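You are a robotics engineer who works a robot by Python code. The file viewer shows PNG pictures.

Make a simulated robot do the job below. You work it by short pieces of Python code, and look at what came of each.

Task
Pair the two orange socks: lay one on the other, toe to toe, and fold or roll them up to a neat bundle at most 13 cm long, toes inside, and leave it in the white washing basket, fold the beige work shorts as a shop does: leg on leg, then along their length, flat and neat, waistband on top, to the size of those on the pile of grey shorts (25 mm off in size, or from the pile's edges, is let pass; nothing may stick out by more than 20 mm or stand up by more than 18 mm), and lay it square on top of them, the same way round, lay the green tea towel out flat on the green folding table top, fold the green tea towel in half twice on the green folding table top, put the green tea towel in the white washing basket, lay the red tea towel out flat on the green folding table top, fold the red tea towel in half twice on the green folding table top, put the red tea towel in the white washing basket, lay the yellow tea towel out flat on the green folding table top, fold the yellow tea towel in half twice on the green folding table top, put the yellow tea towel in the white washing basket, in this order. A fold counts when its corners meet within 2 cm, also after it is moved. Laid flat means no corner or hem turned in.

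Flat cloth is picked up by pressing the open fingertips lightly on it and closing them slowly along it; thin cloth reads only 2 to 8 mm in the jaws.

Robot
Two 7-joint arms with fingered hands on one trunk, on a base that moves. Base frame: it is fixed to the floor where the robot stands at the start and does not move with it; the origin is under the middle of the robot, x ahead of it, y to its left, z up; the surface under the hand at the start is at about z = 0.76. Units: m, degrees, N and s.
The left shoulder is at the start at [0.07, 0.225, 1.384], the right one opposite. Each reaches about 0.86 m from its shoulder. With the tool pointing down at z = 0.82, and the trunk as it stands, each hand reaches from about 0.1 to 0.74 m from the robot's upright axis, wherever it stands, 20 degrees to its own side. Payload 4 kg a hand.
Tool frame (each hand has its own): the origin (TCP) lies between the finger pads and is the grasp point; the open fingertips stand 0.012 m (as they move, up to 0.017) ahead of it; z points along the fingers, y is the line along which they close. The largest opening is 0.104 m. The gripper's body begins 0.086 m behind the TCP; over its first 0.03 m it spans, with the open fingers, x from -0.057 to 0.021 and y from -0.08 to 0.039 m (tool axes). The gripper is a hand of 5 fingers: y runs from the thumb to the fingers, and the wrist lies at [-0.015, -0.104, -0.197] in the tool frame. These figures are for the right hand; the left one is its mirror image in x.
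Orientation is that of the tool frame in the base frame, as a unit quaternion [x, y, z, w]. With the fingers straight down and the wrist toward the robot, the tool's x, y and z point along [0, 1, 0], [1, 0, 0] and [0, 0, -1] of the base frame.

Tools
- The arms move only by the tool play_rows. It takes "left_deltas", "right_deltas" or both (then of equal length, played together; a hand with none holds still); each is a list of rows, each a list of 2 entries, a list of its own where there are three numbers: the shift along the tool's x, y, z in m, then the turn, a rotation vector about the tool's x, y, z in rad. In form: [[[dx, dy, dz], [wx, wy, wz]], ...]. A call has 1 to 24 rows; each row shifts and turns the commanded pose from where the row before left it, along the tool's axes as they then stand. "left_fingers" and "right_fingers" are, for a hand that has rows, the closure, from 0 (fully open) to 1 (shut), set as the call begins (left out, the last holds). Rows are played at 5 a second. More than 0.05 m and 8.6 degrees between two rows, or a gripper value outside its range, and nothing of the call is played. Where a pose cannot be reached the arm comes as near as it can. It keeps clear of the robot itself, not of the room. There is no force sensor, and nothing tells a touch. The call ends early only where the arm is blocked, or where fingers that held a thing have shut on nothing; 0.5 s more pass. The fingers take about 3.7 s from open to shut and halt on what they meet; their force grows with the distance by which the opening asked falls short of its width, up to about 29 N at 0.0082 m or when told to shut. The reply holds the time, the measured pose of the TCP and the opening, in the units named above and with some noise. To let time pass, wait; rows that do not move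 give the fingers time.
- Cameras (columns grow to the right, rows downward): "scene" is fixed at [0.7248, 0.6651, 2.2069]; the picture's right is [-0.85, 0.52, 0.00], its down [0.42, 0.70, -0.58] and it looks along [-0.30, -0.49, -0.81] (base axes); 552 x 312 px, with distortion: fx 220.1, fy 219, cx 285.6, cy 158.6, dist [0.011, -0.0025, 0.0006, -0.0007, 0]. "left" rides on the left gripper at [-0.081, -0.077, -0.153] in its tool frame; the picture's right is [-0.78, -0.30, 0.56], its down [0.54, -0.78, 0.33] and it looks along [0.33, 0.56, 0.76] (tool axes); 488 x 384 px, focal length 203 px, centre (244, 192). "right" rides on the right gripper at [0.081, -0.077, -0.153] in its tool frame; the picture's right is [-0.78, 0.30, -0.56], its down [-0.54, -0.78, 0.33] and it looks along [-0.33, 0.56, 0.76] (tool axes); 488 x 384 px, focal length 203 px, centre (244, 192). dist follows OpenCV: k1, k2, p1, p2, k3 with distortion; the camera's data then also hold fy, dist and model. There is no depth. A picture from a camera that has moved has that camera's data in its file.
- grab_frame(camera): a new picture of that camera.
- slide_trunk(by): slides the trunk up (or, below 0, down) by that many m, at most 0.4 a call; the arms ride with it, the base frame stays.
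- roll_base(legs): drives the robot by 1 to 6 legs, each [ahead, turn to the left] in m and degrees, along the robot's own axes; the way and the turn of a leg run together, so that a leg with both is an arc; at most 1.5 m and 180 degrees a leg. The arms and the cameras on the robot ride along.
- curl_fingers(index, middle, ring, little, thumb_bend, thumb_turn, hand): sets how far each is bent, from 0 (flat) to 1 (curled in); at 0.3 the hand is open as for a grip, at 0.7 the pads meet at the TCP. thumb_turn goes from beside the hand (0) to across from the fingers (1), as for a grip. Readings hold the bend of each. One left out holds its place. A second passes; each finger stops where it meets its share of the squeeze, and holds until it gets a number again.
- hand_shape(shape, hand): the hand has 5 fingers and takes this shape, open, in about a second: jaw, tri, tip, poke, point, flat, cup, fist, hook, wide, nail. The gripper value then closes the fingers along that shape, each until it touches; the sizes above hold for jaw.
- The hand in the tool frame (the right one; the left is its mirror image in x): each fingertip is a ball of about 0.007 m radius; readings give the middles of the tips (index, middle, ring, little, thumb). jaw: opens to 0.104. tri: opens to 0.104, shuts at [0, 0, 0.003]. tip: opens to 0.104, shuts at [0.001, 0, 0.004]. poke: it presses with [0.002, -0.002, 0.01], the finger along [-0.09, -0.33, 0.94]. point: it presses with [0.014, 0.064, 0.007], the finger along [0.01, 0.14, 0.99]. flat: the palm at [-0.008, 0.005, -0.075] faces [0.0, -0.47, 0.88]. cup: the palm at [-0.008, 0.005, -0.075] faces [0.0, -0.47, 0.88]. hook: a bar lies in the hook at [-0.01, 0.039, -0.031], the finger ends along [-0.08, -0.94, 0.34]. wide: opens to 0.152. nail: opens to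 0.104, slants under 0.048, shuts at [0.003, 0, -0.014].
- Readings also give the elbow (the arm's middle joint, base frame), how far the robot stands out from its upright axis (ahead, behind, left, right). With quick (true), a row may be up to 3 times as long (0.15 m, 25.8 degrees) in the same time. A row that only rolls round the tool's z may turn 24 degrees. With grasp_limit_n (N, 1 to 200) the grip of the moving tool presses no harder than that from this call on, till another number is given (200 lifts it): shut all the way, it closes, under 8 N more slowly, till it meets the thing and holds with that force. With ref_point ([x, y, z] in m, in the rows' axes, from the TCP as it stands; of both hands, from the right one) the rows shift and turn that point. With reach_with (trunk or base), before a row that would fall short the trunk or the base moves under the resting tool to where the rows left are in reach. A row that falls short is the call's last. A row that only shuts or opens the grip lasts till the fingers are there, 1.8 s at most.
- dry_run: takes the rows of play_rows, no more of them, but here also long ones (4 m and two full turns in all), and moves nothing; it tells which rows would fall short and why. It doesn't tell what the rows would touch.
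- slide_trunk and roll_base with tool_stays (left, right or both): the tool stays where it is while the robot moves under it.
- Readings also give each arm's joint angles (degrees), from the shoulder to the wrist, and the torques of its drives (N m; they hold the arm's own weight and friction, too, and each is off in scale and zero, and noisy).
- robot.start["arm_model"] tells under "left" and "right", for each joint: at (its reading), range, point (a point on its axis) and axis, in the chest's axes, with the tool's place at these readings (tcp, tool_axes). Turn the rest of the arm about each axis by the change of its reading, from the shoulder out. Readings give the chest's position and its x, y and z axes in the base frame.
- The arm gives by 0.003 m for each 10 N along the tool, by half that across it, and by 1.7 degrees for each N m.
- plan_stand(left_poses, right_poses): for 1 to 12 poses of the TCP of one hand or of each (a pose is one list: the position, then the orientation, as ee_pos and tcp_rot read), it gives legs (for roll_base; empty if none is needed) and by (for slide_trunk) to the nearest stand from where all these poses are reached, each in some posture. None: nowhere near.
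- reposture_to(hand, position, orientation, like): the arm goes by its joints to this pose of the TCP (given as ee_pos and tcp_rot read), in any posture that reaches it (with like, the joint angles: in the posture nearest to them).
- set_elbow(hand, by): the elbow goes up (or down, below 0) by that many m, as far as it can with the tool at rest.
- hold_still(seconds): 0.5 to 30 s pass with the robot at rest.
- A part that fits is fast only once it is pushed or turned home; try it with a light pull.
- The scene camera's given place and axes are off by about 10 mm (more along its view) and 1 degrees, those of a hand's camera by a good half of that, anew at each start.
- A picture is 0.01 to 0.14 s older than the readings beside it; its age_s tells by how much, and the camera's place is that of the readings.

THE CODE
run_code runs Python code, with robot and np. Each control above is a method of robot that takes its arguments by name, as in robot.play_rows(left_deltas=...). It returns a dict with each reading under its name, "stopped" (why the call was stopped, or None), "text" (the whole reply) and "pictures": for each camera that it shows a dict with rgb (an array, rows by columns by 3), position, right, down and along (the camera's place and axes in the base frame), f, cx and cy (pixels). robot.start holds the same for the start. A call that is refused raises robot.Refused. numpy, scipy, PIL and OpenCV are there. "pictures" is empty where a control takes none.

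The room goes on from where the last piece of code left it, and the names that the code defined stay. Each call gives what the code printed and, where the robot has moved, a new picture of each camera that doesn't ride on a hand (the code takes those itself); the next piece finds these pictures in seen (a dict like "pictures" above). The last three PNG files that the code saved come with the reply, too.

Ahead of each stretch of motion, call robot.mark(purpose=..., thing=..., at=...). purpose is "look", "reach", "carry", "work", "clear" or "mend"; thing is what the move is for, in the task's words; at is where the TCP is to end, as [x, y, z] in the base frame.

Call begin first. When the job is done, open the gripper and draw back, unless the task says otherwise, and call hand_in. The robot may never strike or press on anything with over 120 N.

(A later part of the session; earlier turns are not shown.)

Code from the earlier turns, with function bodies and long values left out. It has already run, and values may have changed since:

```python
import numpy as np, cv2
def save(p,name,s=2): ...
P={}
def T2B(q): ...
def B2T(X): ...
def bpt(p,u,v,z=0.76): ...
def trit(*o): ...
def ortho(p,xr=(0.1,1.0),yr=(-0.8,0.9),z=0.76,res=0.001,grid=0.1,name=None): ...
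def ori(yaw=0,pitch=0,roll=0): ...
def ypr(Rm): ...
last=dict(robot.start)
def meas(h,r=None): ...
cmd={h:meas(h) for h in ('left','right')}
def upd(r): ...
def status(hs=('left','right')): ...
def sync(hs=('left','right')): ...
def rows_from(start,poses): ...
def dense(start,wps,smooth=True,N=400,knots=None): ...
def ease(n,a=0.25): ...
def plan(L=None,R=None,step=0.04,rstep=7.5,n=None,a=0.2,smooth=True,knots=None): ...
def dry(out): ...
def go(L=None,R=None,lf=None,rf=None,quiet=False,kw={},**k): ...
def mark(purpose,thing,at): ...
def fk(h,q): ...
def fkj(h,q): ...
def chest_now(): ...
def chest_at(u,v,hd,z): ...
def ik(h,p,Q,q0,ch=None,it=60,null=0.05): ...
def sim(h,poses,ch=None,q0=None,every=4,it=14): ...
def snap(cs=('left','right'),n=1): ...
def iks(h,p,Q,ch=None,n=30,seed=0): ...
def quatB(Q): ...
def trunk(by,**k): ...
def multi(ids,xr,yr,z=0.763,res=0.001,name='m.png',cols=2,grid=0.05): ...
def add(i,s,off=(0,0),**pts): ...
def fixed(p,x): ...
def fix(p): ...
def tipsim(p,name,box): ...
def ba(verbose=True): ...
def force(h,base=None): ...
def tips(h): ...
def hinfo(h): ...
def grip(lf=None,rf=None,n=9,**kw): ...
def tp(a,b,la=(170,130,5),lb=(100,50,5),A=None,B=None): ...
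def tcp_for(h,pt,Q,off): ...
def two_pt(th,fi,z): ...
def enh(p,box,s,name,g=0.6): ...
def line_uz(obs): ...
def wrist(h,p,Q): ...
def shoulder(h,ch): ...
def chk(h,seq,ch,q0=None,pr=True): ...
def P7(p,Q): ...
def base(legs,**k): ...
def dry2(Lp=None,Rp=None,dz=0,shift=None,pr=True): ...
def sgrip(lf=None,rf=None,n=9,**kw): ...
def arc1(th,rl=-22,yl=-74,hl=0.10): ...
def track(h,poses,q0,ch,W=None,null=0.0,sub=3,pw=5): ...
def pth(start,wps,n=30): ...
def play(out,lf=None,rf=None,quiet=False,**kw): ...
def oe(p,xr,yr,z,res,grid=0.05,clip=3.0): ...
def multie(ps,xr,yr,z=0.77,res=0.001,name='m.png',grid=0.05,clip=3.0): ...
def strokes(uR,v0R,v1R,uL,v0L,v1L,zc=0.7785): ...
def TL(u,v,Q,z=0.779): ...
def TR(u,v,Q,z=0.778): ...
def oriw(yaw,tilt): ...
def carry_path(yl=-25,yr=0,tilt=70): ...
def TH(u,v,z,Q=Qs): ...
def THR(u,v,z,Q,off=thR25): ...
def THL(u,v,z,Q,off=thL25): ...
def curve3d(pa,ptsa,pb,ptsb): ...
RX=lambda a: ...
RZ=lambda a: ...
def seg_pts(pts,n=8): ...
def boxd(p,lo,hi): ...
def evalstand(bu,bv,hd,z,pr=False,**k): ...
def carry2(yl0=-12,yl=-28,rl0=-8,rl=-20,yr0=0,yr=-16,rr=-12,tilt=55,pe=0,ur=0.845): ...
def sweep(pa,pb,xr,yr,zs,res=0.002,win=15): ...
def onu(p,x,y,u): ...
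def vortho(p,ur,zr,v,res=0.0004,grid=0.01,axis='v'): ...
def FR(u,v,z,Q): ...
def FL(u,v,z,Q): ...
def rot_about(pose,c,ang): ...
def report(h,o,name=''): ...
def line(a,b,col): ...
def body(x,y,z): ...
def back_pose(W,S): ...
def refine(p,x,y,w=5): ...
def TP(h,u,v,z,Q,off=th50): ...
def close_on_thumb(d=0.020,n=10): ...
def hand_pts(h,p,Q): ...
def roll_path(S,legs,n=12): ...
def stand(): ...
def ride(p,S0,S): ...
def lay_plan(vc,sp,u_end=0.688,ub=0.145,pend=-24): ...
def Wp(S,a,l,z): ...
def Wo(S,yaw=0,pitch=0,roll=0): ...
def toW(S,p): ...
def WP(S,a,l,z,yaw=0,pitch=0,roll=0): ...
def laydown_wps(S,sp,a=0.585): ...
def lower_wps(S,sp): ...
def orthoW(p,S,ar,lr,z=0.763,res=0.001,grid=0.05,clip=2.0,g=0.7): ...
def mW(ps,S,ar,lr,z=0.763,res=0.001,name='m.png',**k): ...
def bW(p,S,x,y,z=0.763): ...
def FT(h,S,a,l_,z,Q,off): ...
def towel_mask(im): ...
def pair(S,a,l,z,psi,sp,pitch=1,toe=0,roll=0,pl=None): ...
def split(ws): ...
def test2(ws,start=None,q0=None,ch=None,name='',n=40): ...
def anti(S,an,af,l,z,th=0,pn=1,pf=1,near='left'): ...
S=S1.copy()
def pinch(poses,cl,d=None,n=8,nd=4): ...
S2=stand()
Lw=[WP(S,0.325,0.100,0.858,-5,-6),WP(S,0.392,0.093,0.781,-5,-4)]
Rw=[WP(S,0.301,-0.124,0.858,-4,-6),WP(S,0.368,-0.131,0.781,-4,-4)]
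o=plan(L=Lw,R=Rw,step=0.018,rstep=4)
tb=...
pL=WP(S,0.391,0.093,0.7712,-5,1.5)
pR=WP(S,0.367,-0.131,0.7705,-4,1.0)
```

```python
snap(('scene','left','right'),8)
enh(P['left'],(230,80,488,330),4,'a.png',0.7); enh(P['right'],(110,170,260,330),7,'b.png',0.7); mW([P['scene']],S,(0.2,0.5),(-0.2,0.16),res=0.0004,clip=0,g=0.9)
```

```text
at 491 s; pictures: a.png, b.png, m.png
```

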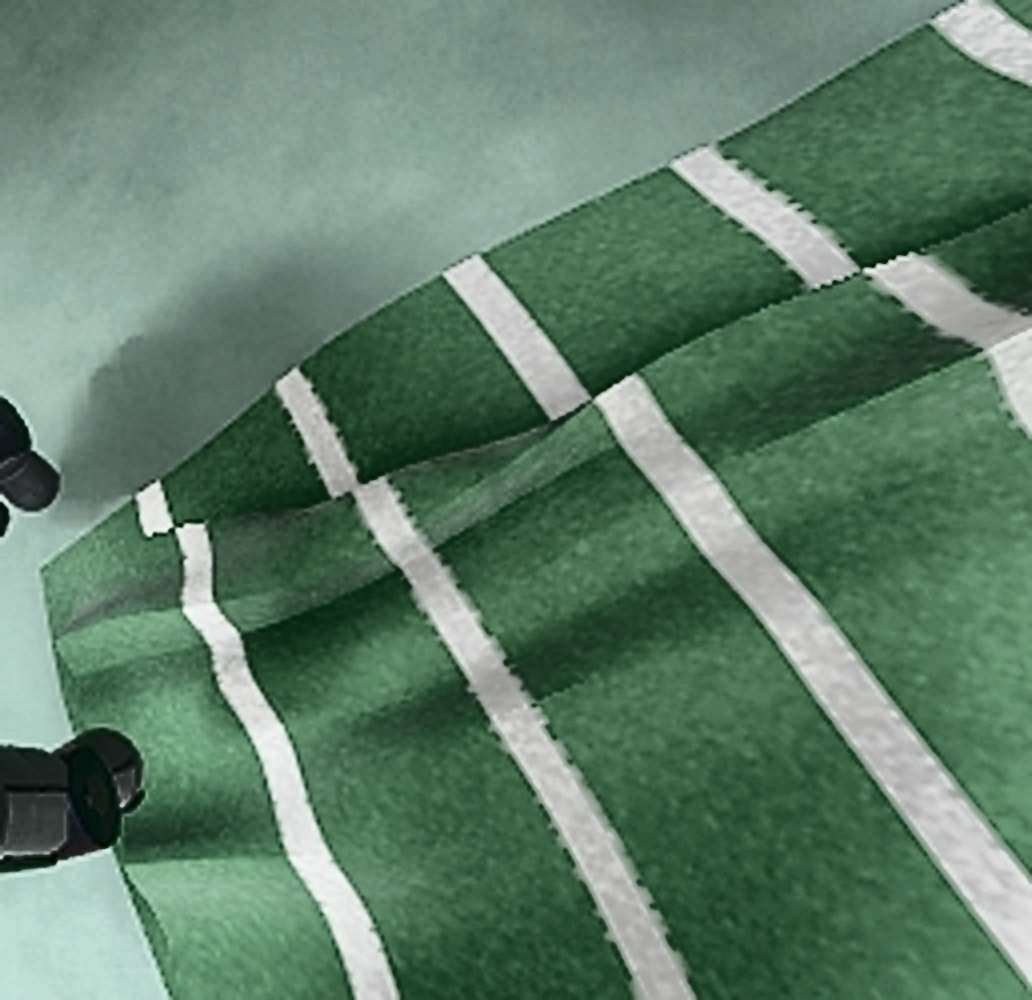

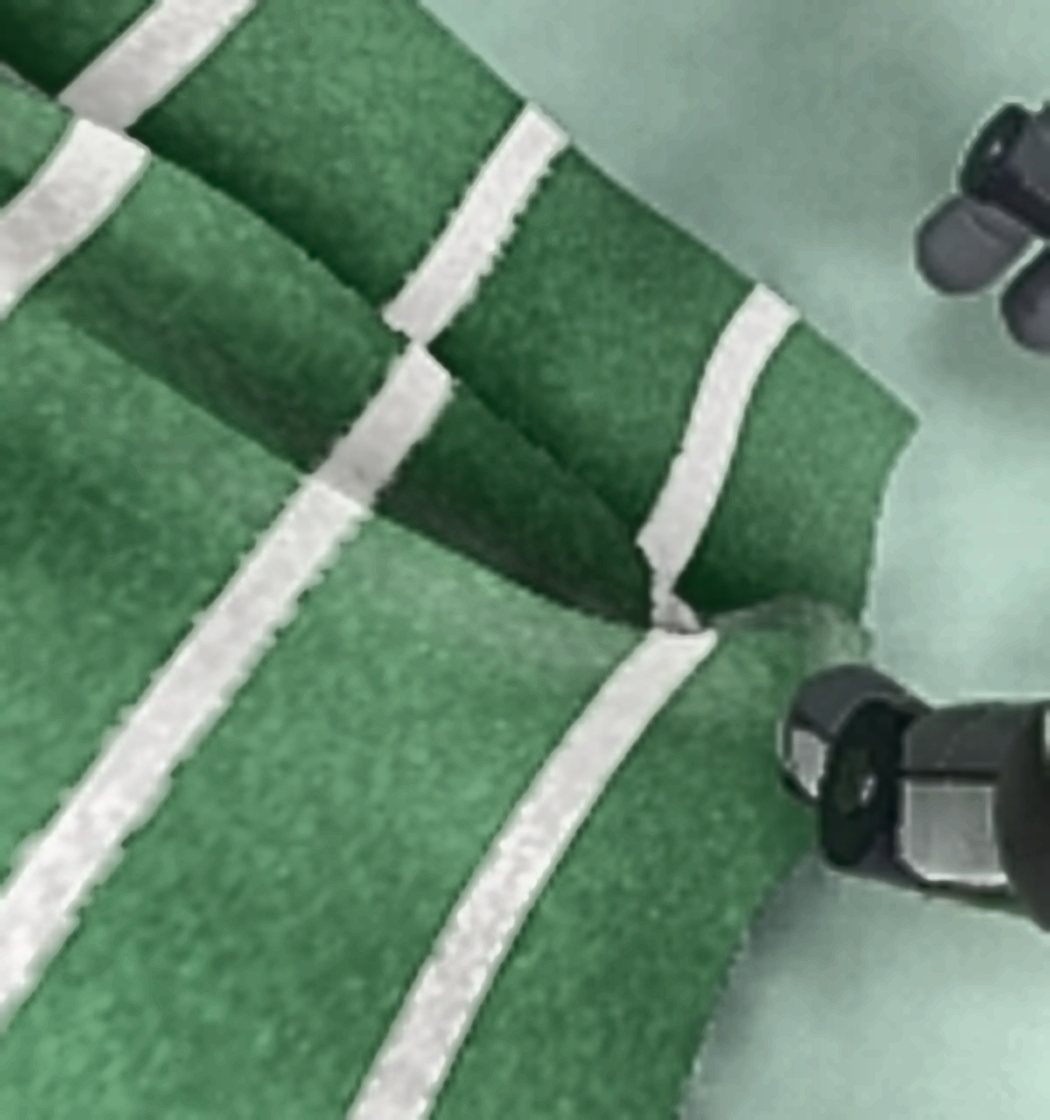

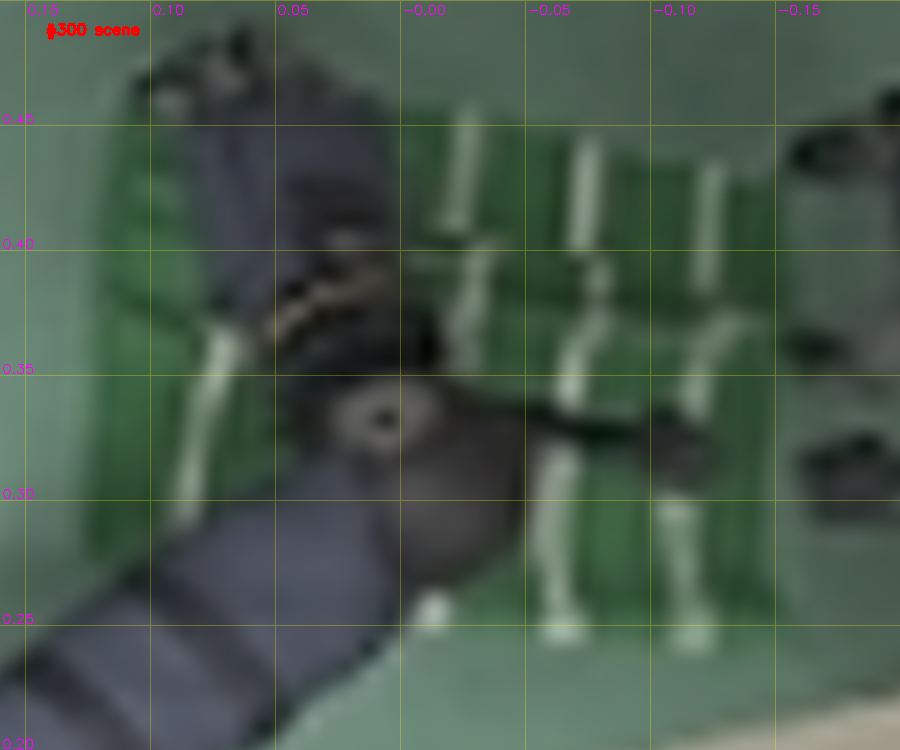

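```python
def pinch2(poses,cl,d,n=None,rate=0.0031):
    "pressed poses; closure cl[h]; the hand moves d[h] along tool y at the fingers' own pace"
    n=n or int(max(abs(x) for x in d.values())/rate)+3; o={}
    for h,(p,Q) in poses.items(): o[h]=[(p+Q[:,1]*np.sign(d[h])*min(abs(d[h]),rate*(i+1)),Q) for i in range(n)]
    try: play(o,lf=cl.get('left'),rf=cl.get('right'),quiet=True)
    except RuntimeError as e: print(e)
def rep(hs=None):
    for h in hs or cmd: print(h,'F',force(h,tb[h]).round(1),'dz mm %.1f'%((meas(h)[0]-cmd[h][0])[2]*1000),[toW(S,t).round(4).tolist() for t in tips(h)[[0,1,4]]])
mark('mend','green tea towel',Wp(S,0.335,-0.118,0.770))
Rw=[WP(S,0.378,-0.122,0.806,-6,-8),WP(S,0.358,-0.118,0.790,-6,-14),WP(S,0.331,-0.115,0.783,-6,-8)]
Lw=[WP(S,0.408,0.088,0.80,-5,1.5),WP(S,0.404,0.088,0.79,-5,1.5),WP(S,0.401,0.088,0.783,-5,1.5)]
go(L=Lw,R=Rw,lf=0.66,rf=0.66,n=10,quiet=True,knots=[0,0.3,0.6,1]); tb={h:np.array(last[h+'_joint torques']) for h in cmd}; rep()
snap(('scene','left','right'),4)
save(P['left'],'a.png'); enh(P['right'],(130,170,290,330),6,'b.png',0.7); mW([P['left'],P['right']],S,(0.28,0.48),(-0.18,0.14),res=0.0005,grid=0.02)
```

```text
left F [0. 0. 0.] dz mm 0.1 [[0.4231, 0.0789, 0.7795], [0.425, 0.0958, 0.7798], [0.3745, 0.0898, 0.7795]]
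right F [0. 0. 0.] dz mm 0.6 [[0.3544, -0.1131, 0.7759], [0.3522, -0.1291, 0.7763], [0.3031, -0.1124, 0.7843]]
at 493 s; pictures: scene, a.png, b.png, m.png
```

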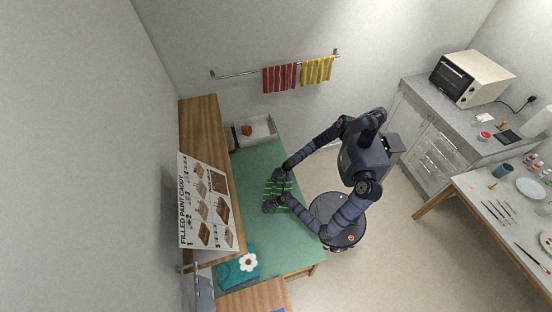

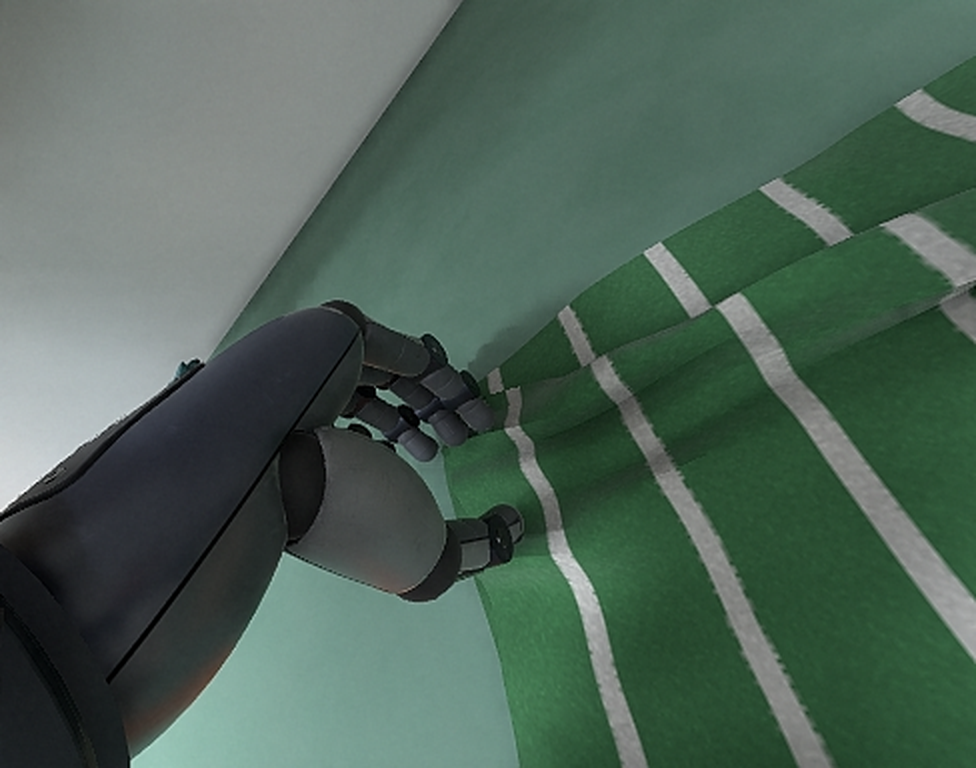

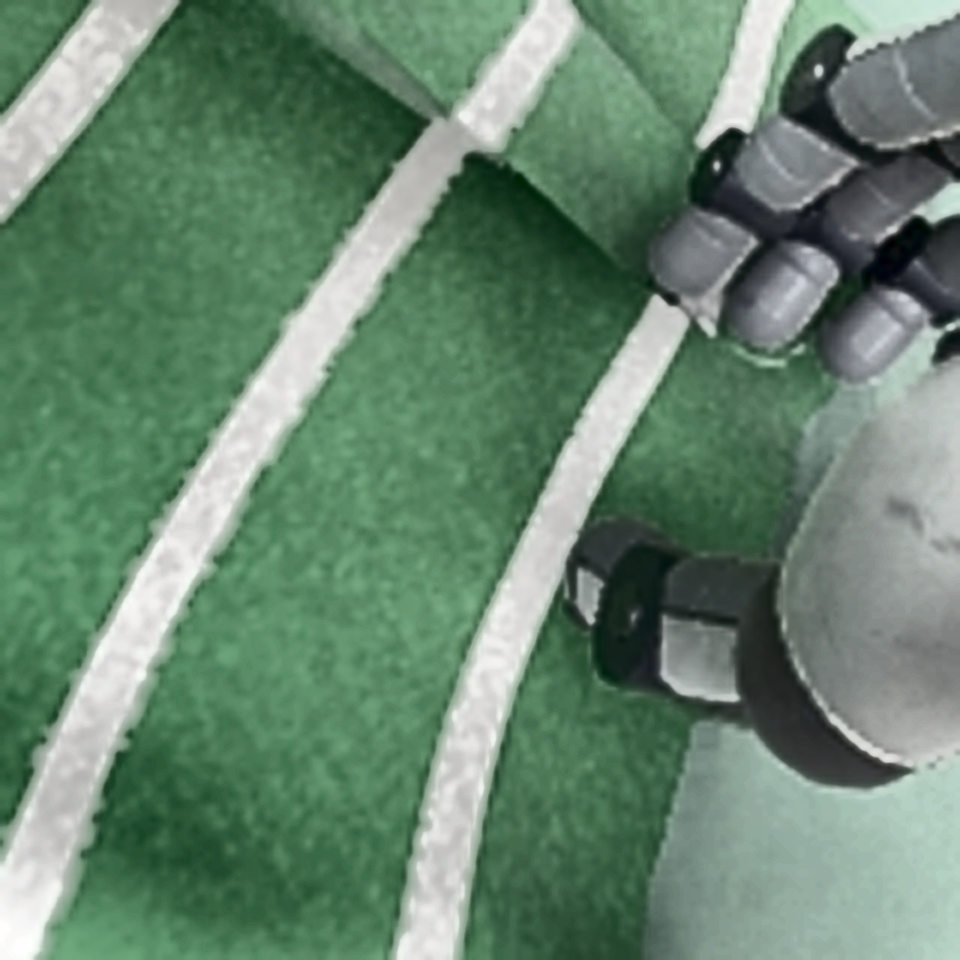

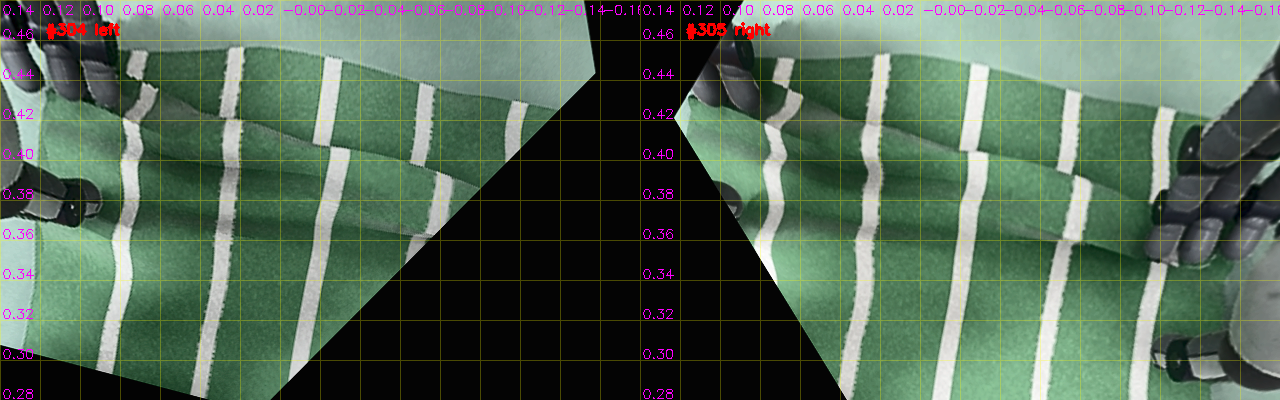

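```python
pL=WP(S,0.403,0.088,0.7710,-5,1.0); pR=WP(S,0.338,-0.116,0.7700,-6,1.5)
go(L=[pL],R=[pR],n=4,quiet=True); rep()
pinch2({'left':pL,'right':pR},{'left':0.44,'right':0.14},{'left':0.011,'right':0.026}); rep()
snap(('scene','left','right'),4)
save(P['left'],'a.png'); save(P['right'],'b.png'); mW([P['left'],P['right']],S,(0.28,0.48),(-0.18,0.14),res=0.0005,grid=0.02)
```

```text
left F [ 2.3 -2.8 -4.2] dz mm 1.9 [[0.4252, 0.0784, 0.7691], [0.427, 0.0953, 0.7694], [0.3756, 0.09, 0.7698]]
right F [ 0.5 -0.1 -4.1] dz mm 3.1 [[0.3604, -0.1126, 0.7693], [0.3584, -0.1292, 0.7707], [0.3093, -0.1126, 0.7694]]
left F [ 0.7 -1.3 -4.3] dz mm 1.9 [[0.4347, 0.0779, 0.7693], [0.4385, 0.0948, 0.7695], [0.3913, 0.0884, 0.771]]
right F [ 3.2  0.1 -3.9] dz mm 2.1 [[0.4138, -0.1194, 0.77], [0.4128, -0.1358, 0.77], [0.3095, -0.1139, 0.7675]]
at 497 s; pictures: scene, a.png, b.png, m.png
```

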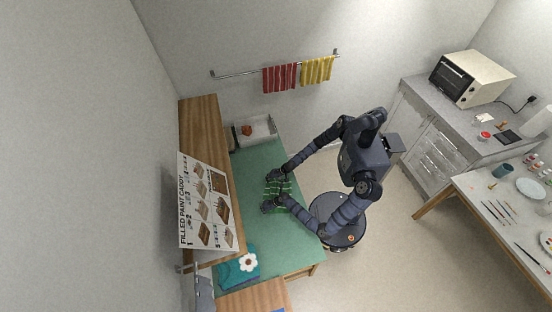

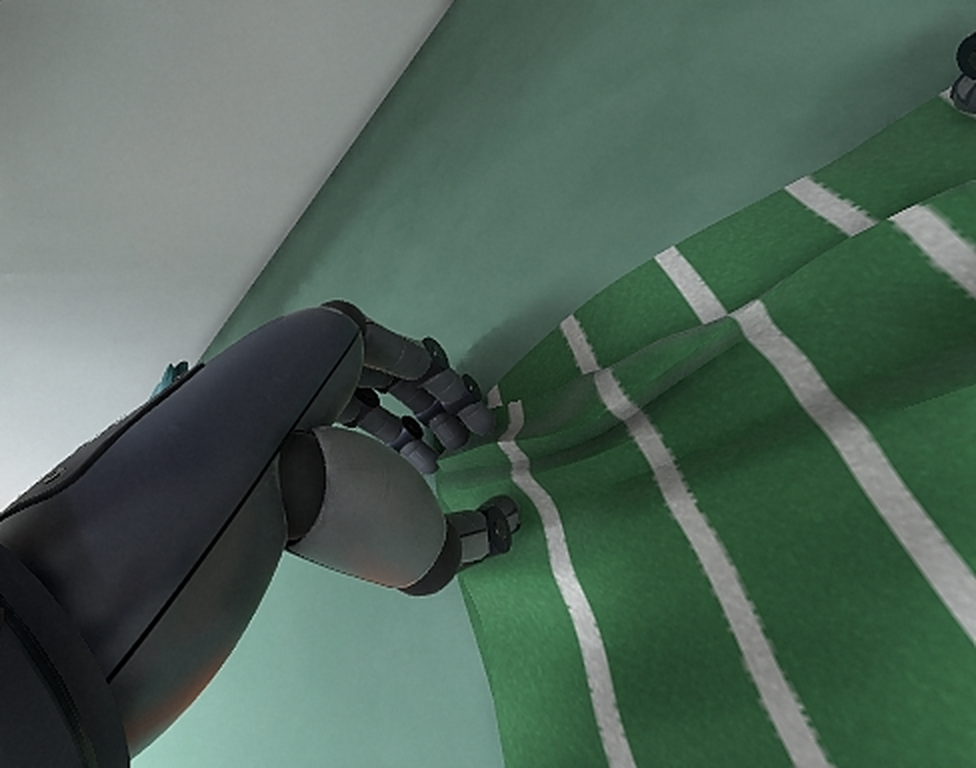

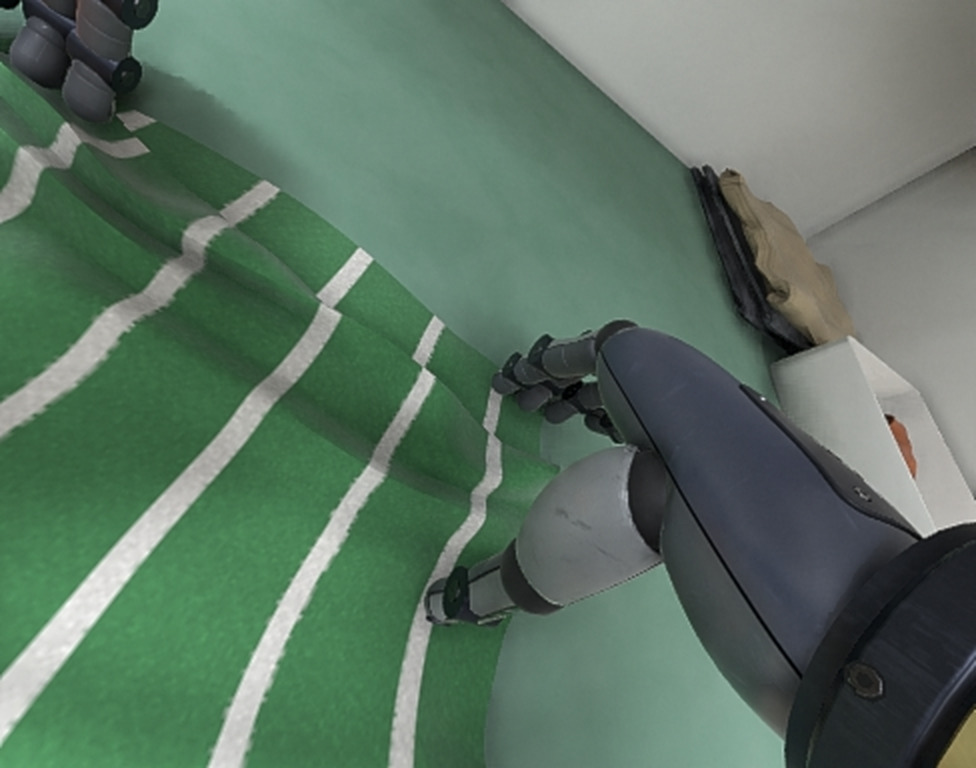

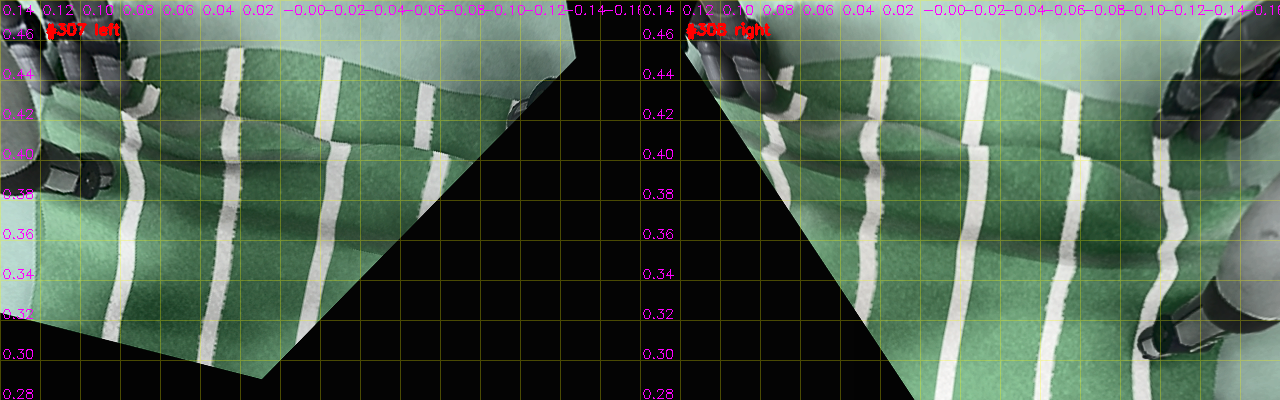

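```python
print(last['left_finger_gap'],last['left_bend'],last['right_finger_gap'],last['right_bend'])
mark('mend','green tea towel',Wp(S,0.394,-0.122,0.770))
go(L=[(cmd['left'][0]+[0,0,0.022],cmd['left'][1])],R=[(cmd['right'][0]+[0,0,0.022],cmd['right'][1])],n=3,quiet=True)
o=plan(L=[WP(S,0.420,0.086,0.798,-5,2)],R=[WP(S,0.393,-0.122,0.798,-7,2)],n=8)
play(o,lf=0.62,rf=0.62,quiet=True); tb={h:np.array(last[h+'_joint torques']) for h in cmd}; rep()
snap(('scene','left','right'),4)
save(P['left'],'a.png'); save(P['right'],'b.png'); mW([P['left'],P['right']],S,(0.28,0.48),(-0.18,0.14),res=0.0005,grid=0.02)
```

```text
0.0314 [0.58, 0.57, 0.62, 0.62, 0.58, 1.0] 0.0906 [0.35, 0.35, 0.36, 0.37, 0.35, 0.98]
left F [0. 0. 0.] dz mm -0.5 [[0.4453, 0.0756, 0.7942], [0.4462, 0.0935, 0.7945], [0.3917, 0.0876, 0.7937]]
right F [0. 0. 0.] dz mm 1.1 [[0.4179, -0.1205, 0.7956], [0.4163, -0.1377, 0.7959], [0.3637, -0.1197, 0.795]]
at 500 s; pictures: scene, a.png, b.png, m.png
```

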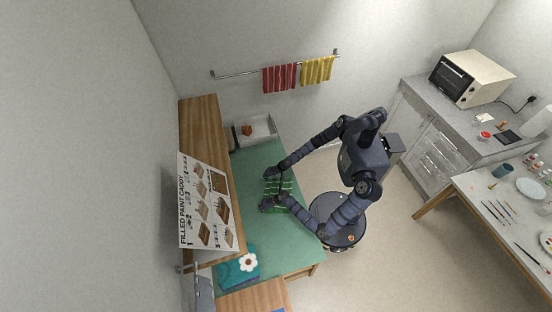

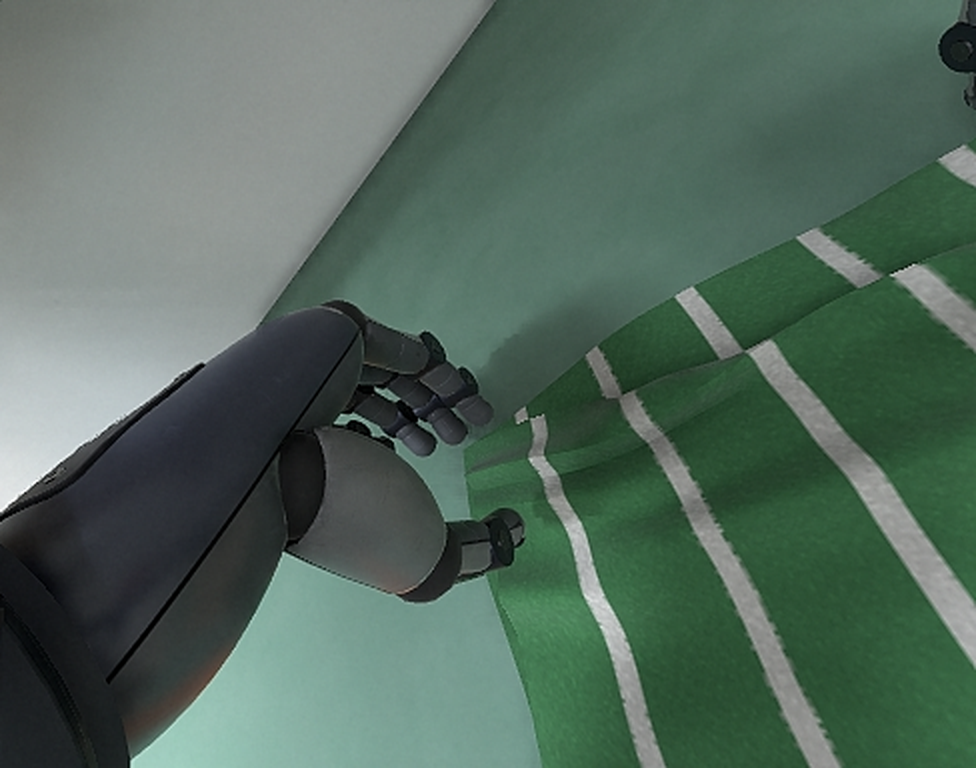

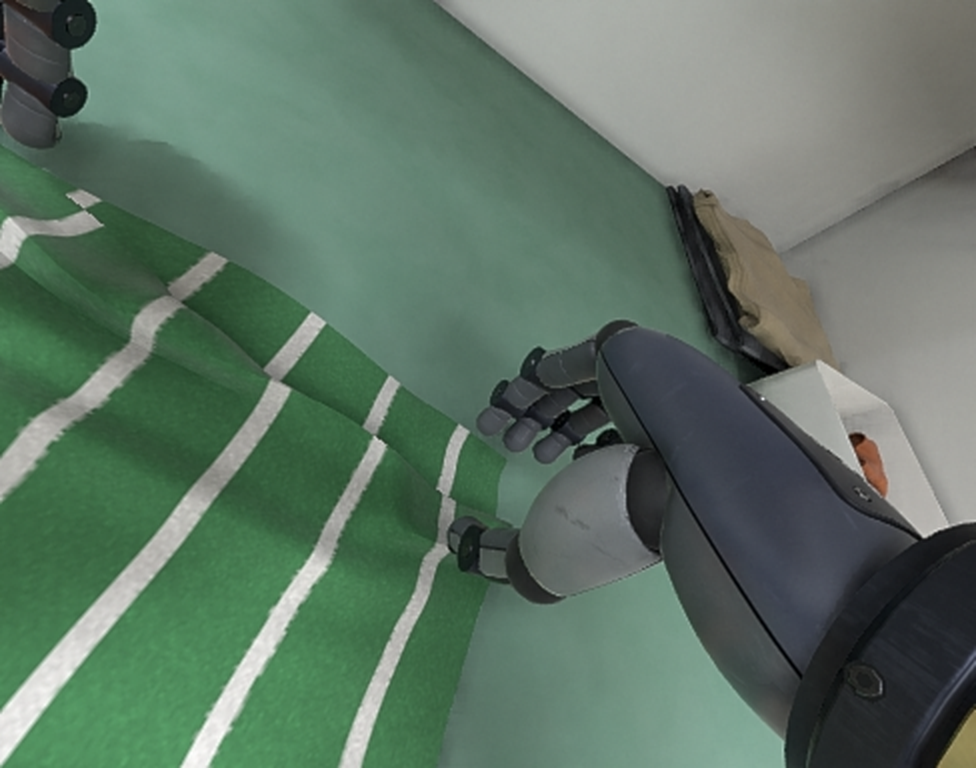

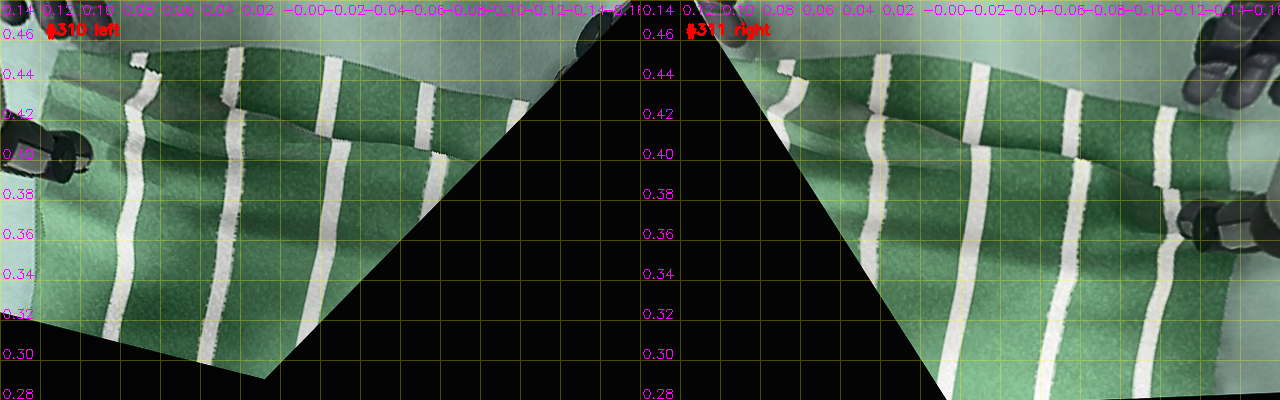

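```python
pR=WP(S,0.3955,-0.122,0.7685,-5,2.0)
go(R=[pR],n=4,quiet=True); rep(['right'])
pinch2({'right':pR},{'right':0.88},{'right':0.015}); rep(['right'])
snap(('scene','left','right'),4)
save(P['left'],'a.png'); save(P['right'],'b.png'); mW([P['left'],P['right']],S,(0.28,0.48),(-0.18,0.14),res=0.0005,grid=0.02)
```

```text
right F [ 2.2 -0.6 -8.2] dz mm 5.4 [[0.4209, -0.1185, 0.7703], [0.4199, -0.1357, 0.7706], [0.3658, -0.119, 0.7698]]
right F [-0.5 -0.2 -1.3] dz mm 2.6 [[0.415, -0.1184, 0.7686], [0.4178, -0.1361, 0.7693], [0.4025, -0.1233, 0.7713]]
at 503 s; pictures: scene, a.png, b.png, m.png
```

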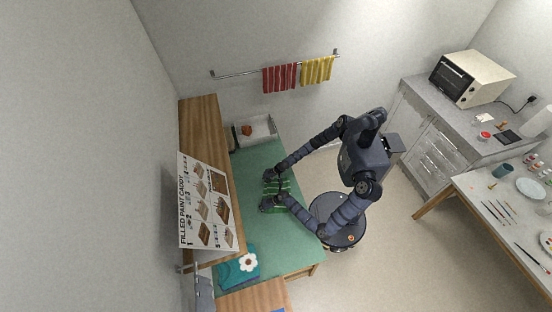

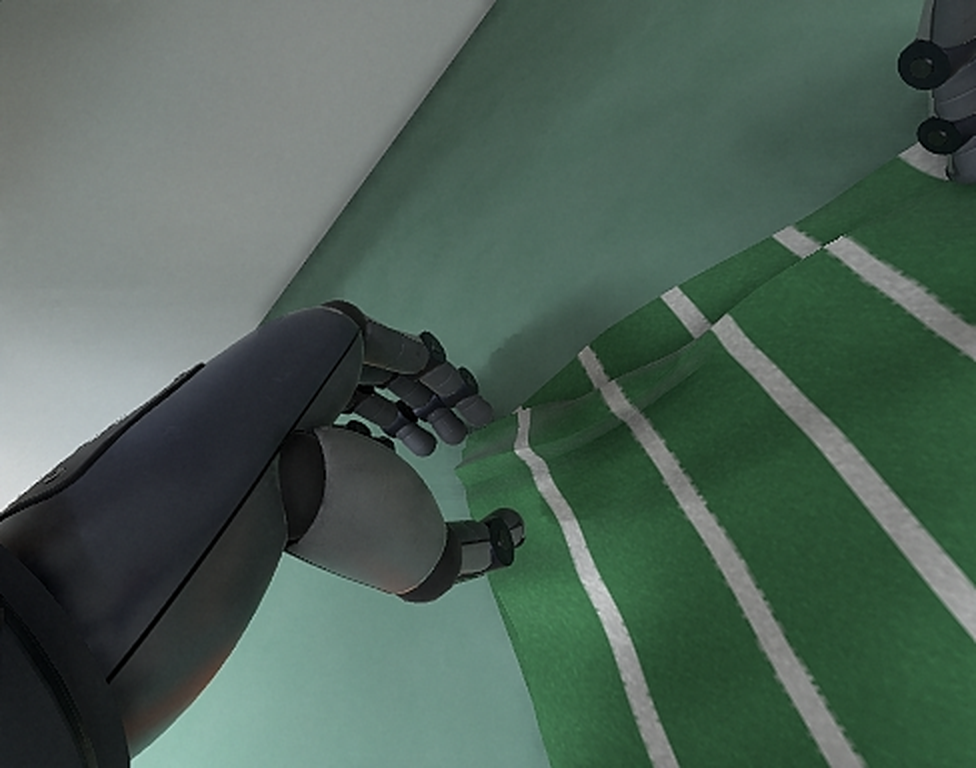

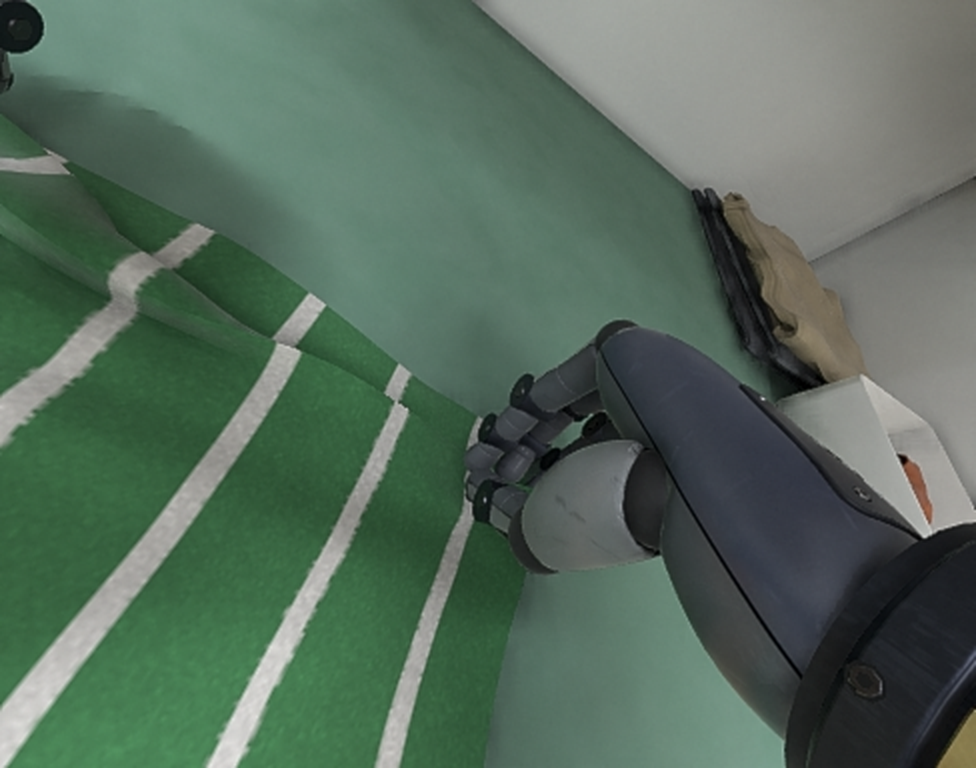

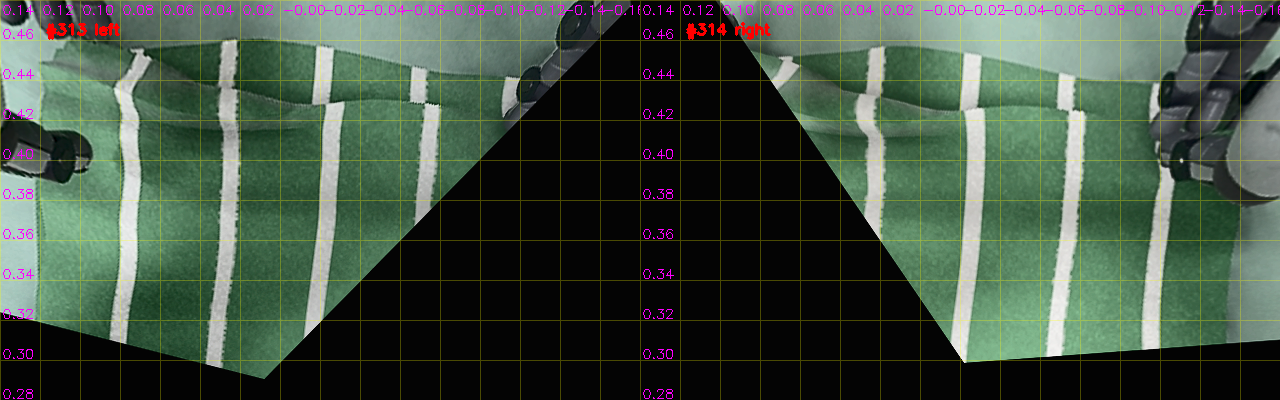

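```python
p0,Q0=cmd['right']
mark('clear','green tea towel',Wp(S,0.40,-0.135,0.82))
o={'right':[(p0+[0,0,z],Q0) for z in (0.004,0.007,0.009,0.012,0.02,0.032,0.044,0.05)]}
play(o,rf=0.6,quiet=True)
snap(('scene','left','right'),4)
save(P['left'],'a.png'); save(P['right'],'b.png'); mW([P['left'],P['right'],P['scene']],S,(0.2,0.5),(-0.19,0.15),res=0.0006,grid=0.02)
```

```text
at 505 s; pictures: scene, a.png, b.png, m.png
```

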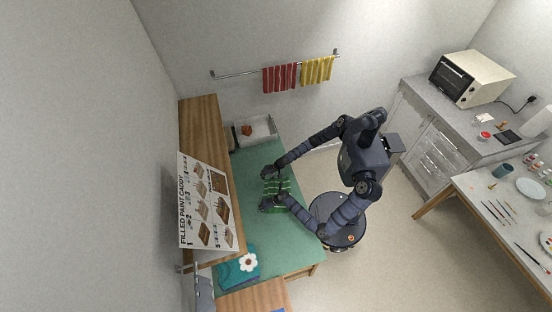

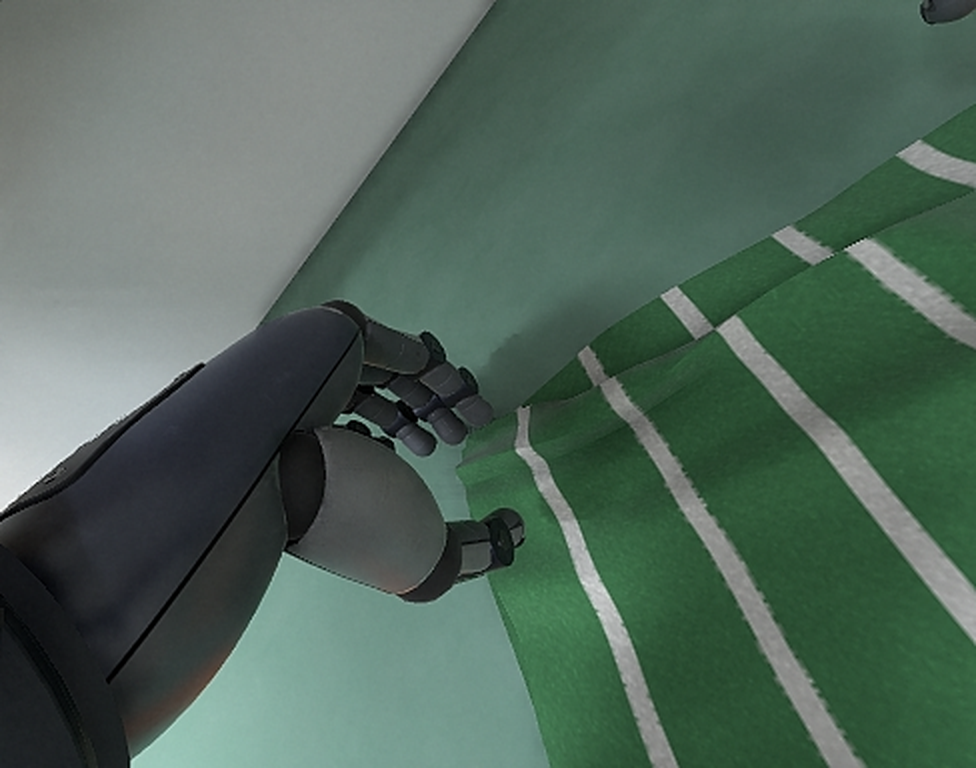

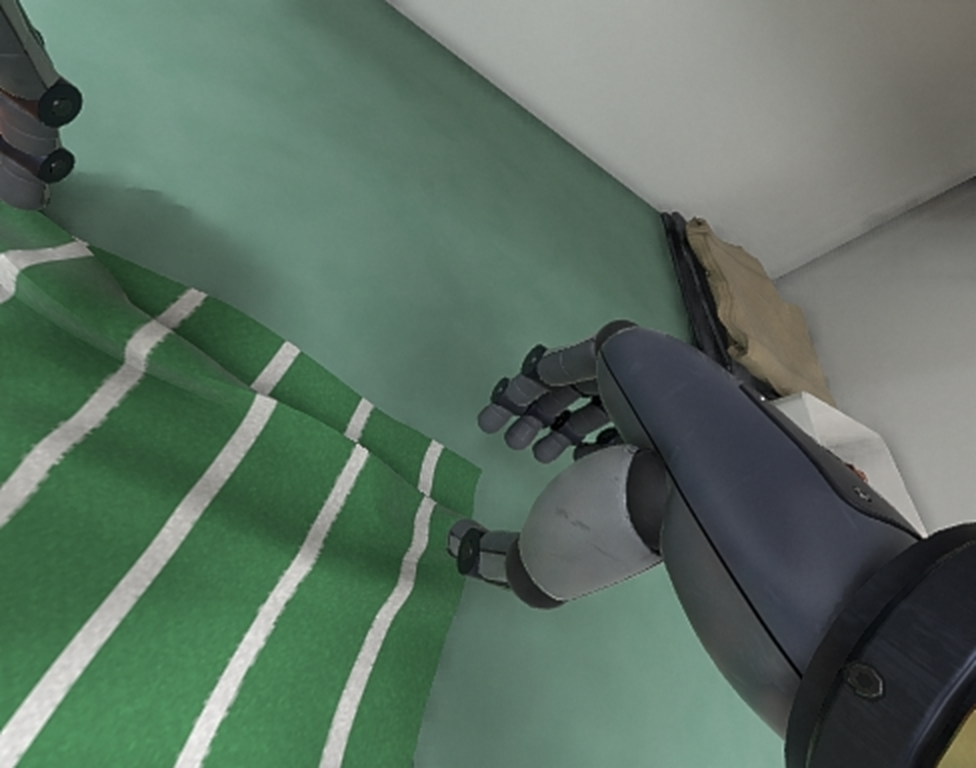

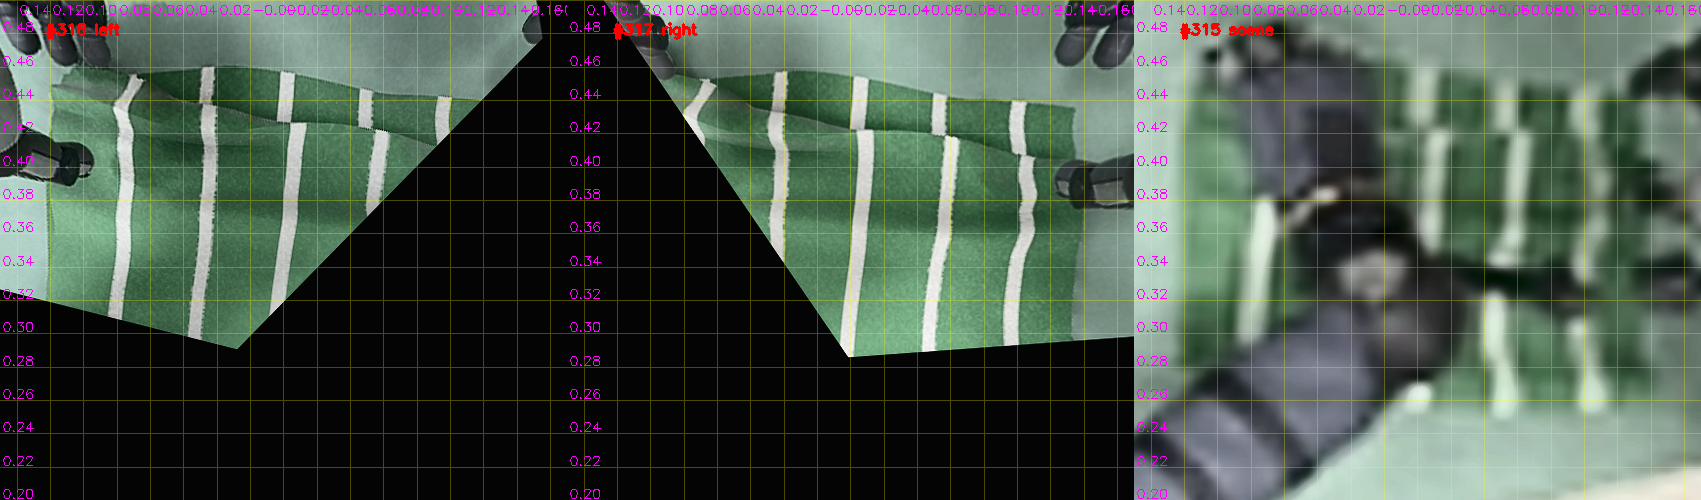

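```python
mark('mend','green tea towel',Wp(S,0.411,-0.121,0.768))
go(R=[WP(S,0.3965,-0.122,0.785,-3,0)],rf=0.43,n=4,quiet=True); tb['right']=np.array(last['right_joint torques'])
pR=WP(S,0.3965,-0.122,0.7675,-3,-0.2)
go(R=[pR],n=3,quiet=True); rep(['right'])
pinch2({'right':pR},{'right':0.70},{'right':0.0145}); rep(['right'])
snap(('scene','left','right'),4)
save(P['left'],'a.png'); save(P['right'],'b.png'); mW([P['left'],P['right']],S,(0.28,0.48),(-0.18,0.14),res=0.0005,grid=0.02)
```

```text
right F [ 5.6  0.5 -8.4] dz mm 4.2 [[0.4324, -0.1185, 0.7687], [0.4309, -0.1371, 0.768], [0.3575, -0.1203, 0.769]]
right F [ 2.  -0.6 -5.2] dz mm 3.3 [[0.4201, -0.1174, 0.7683], [0.4213, -0.1351, 0.7674], [0.3982, -0.1216, 0.7698]]
at 510 s; pictures: scene, a.png, b.png, m.png
```

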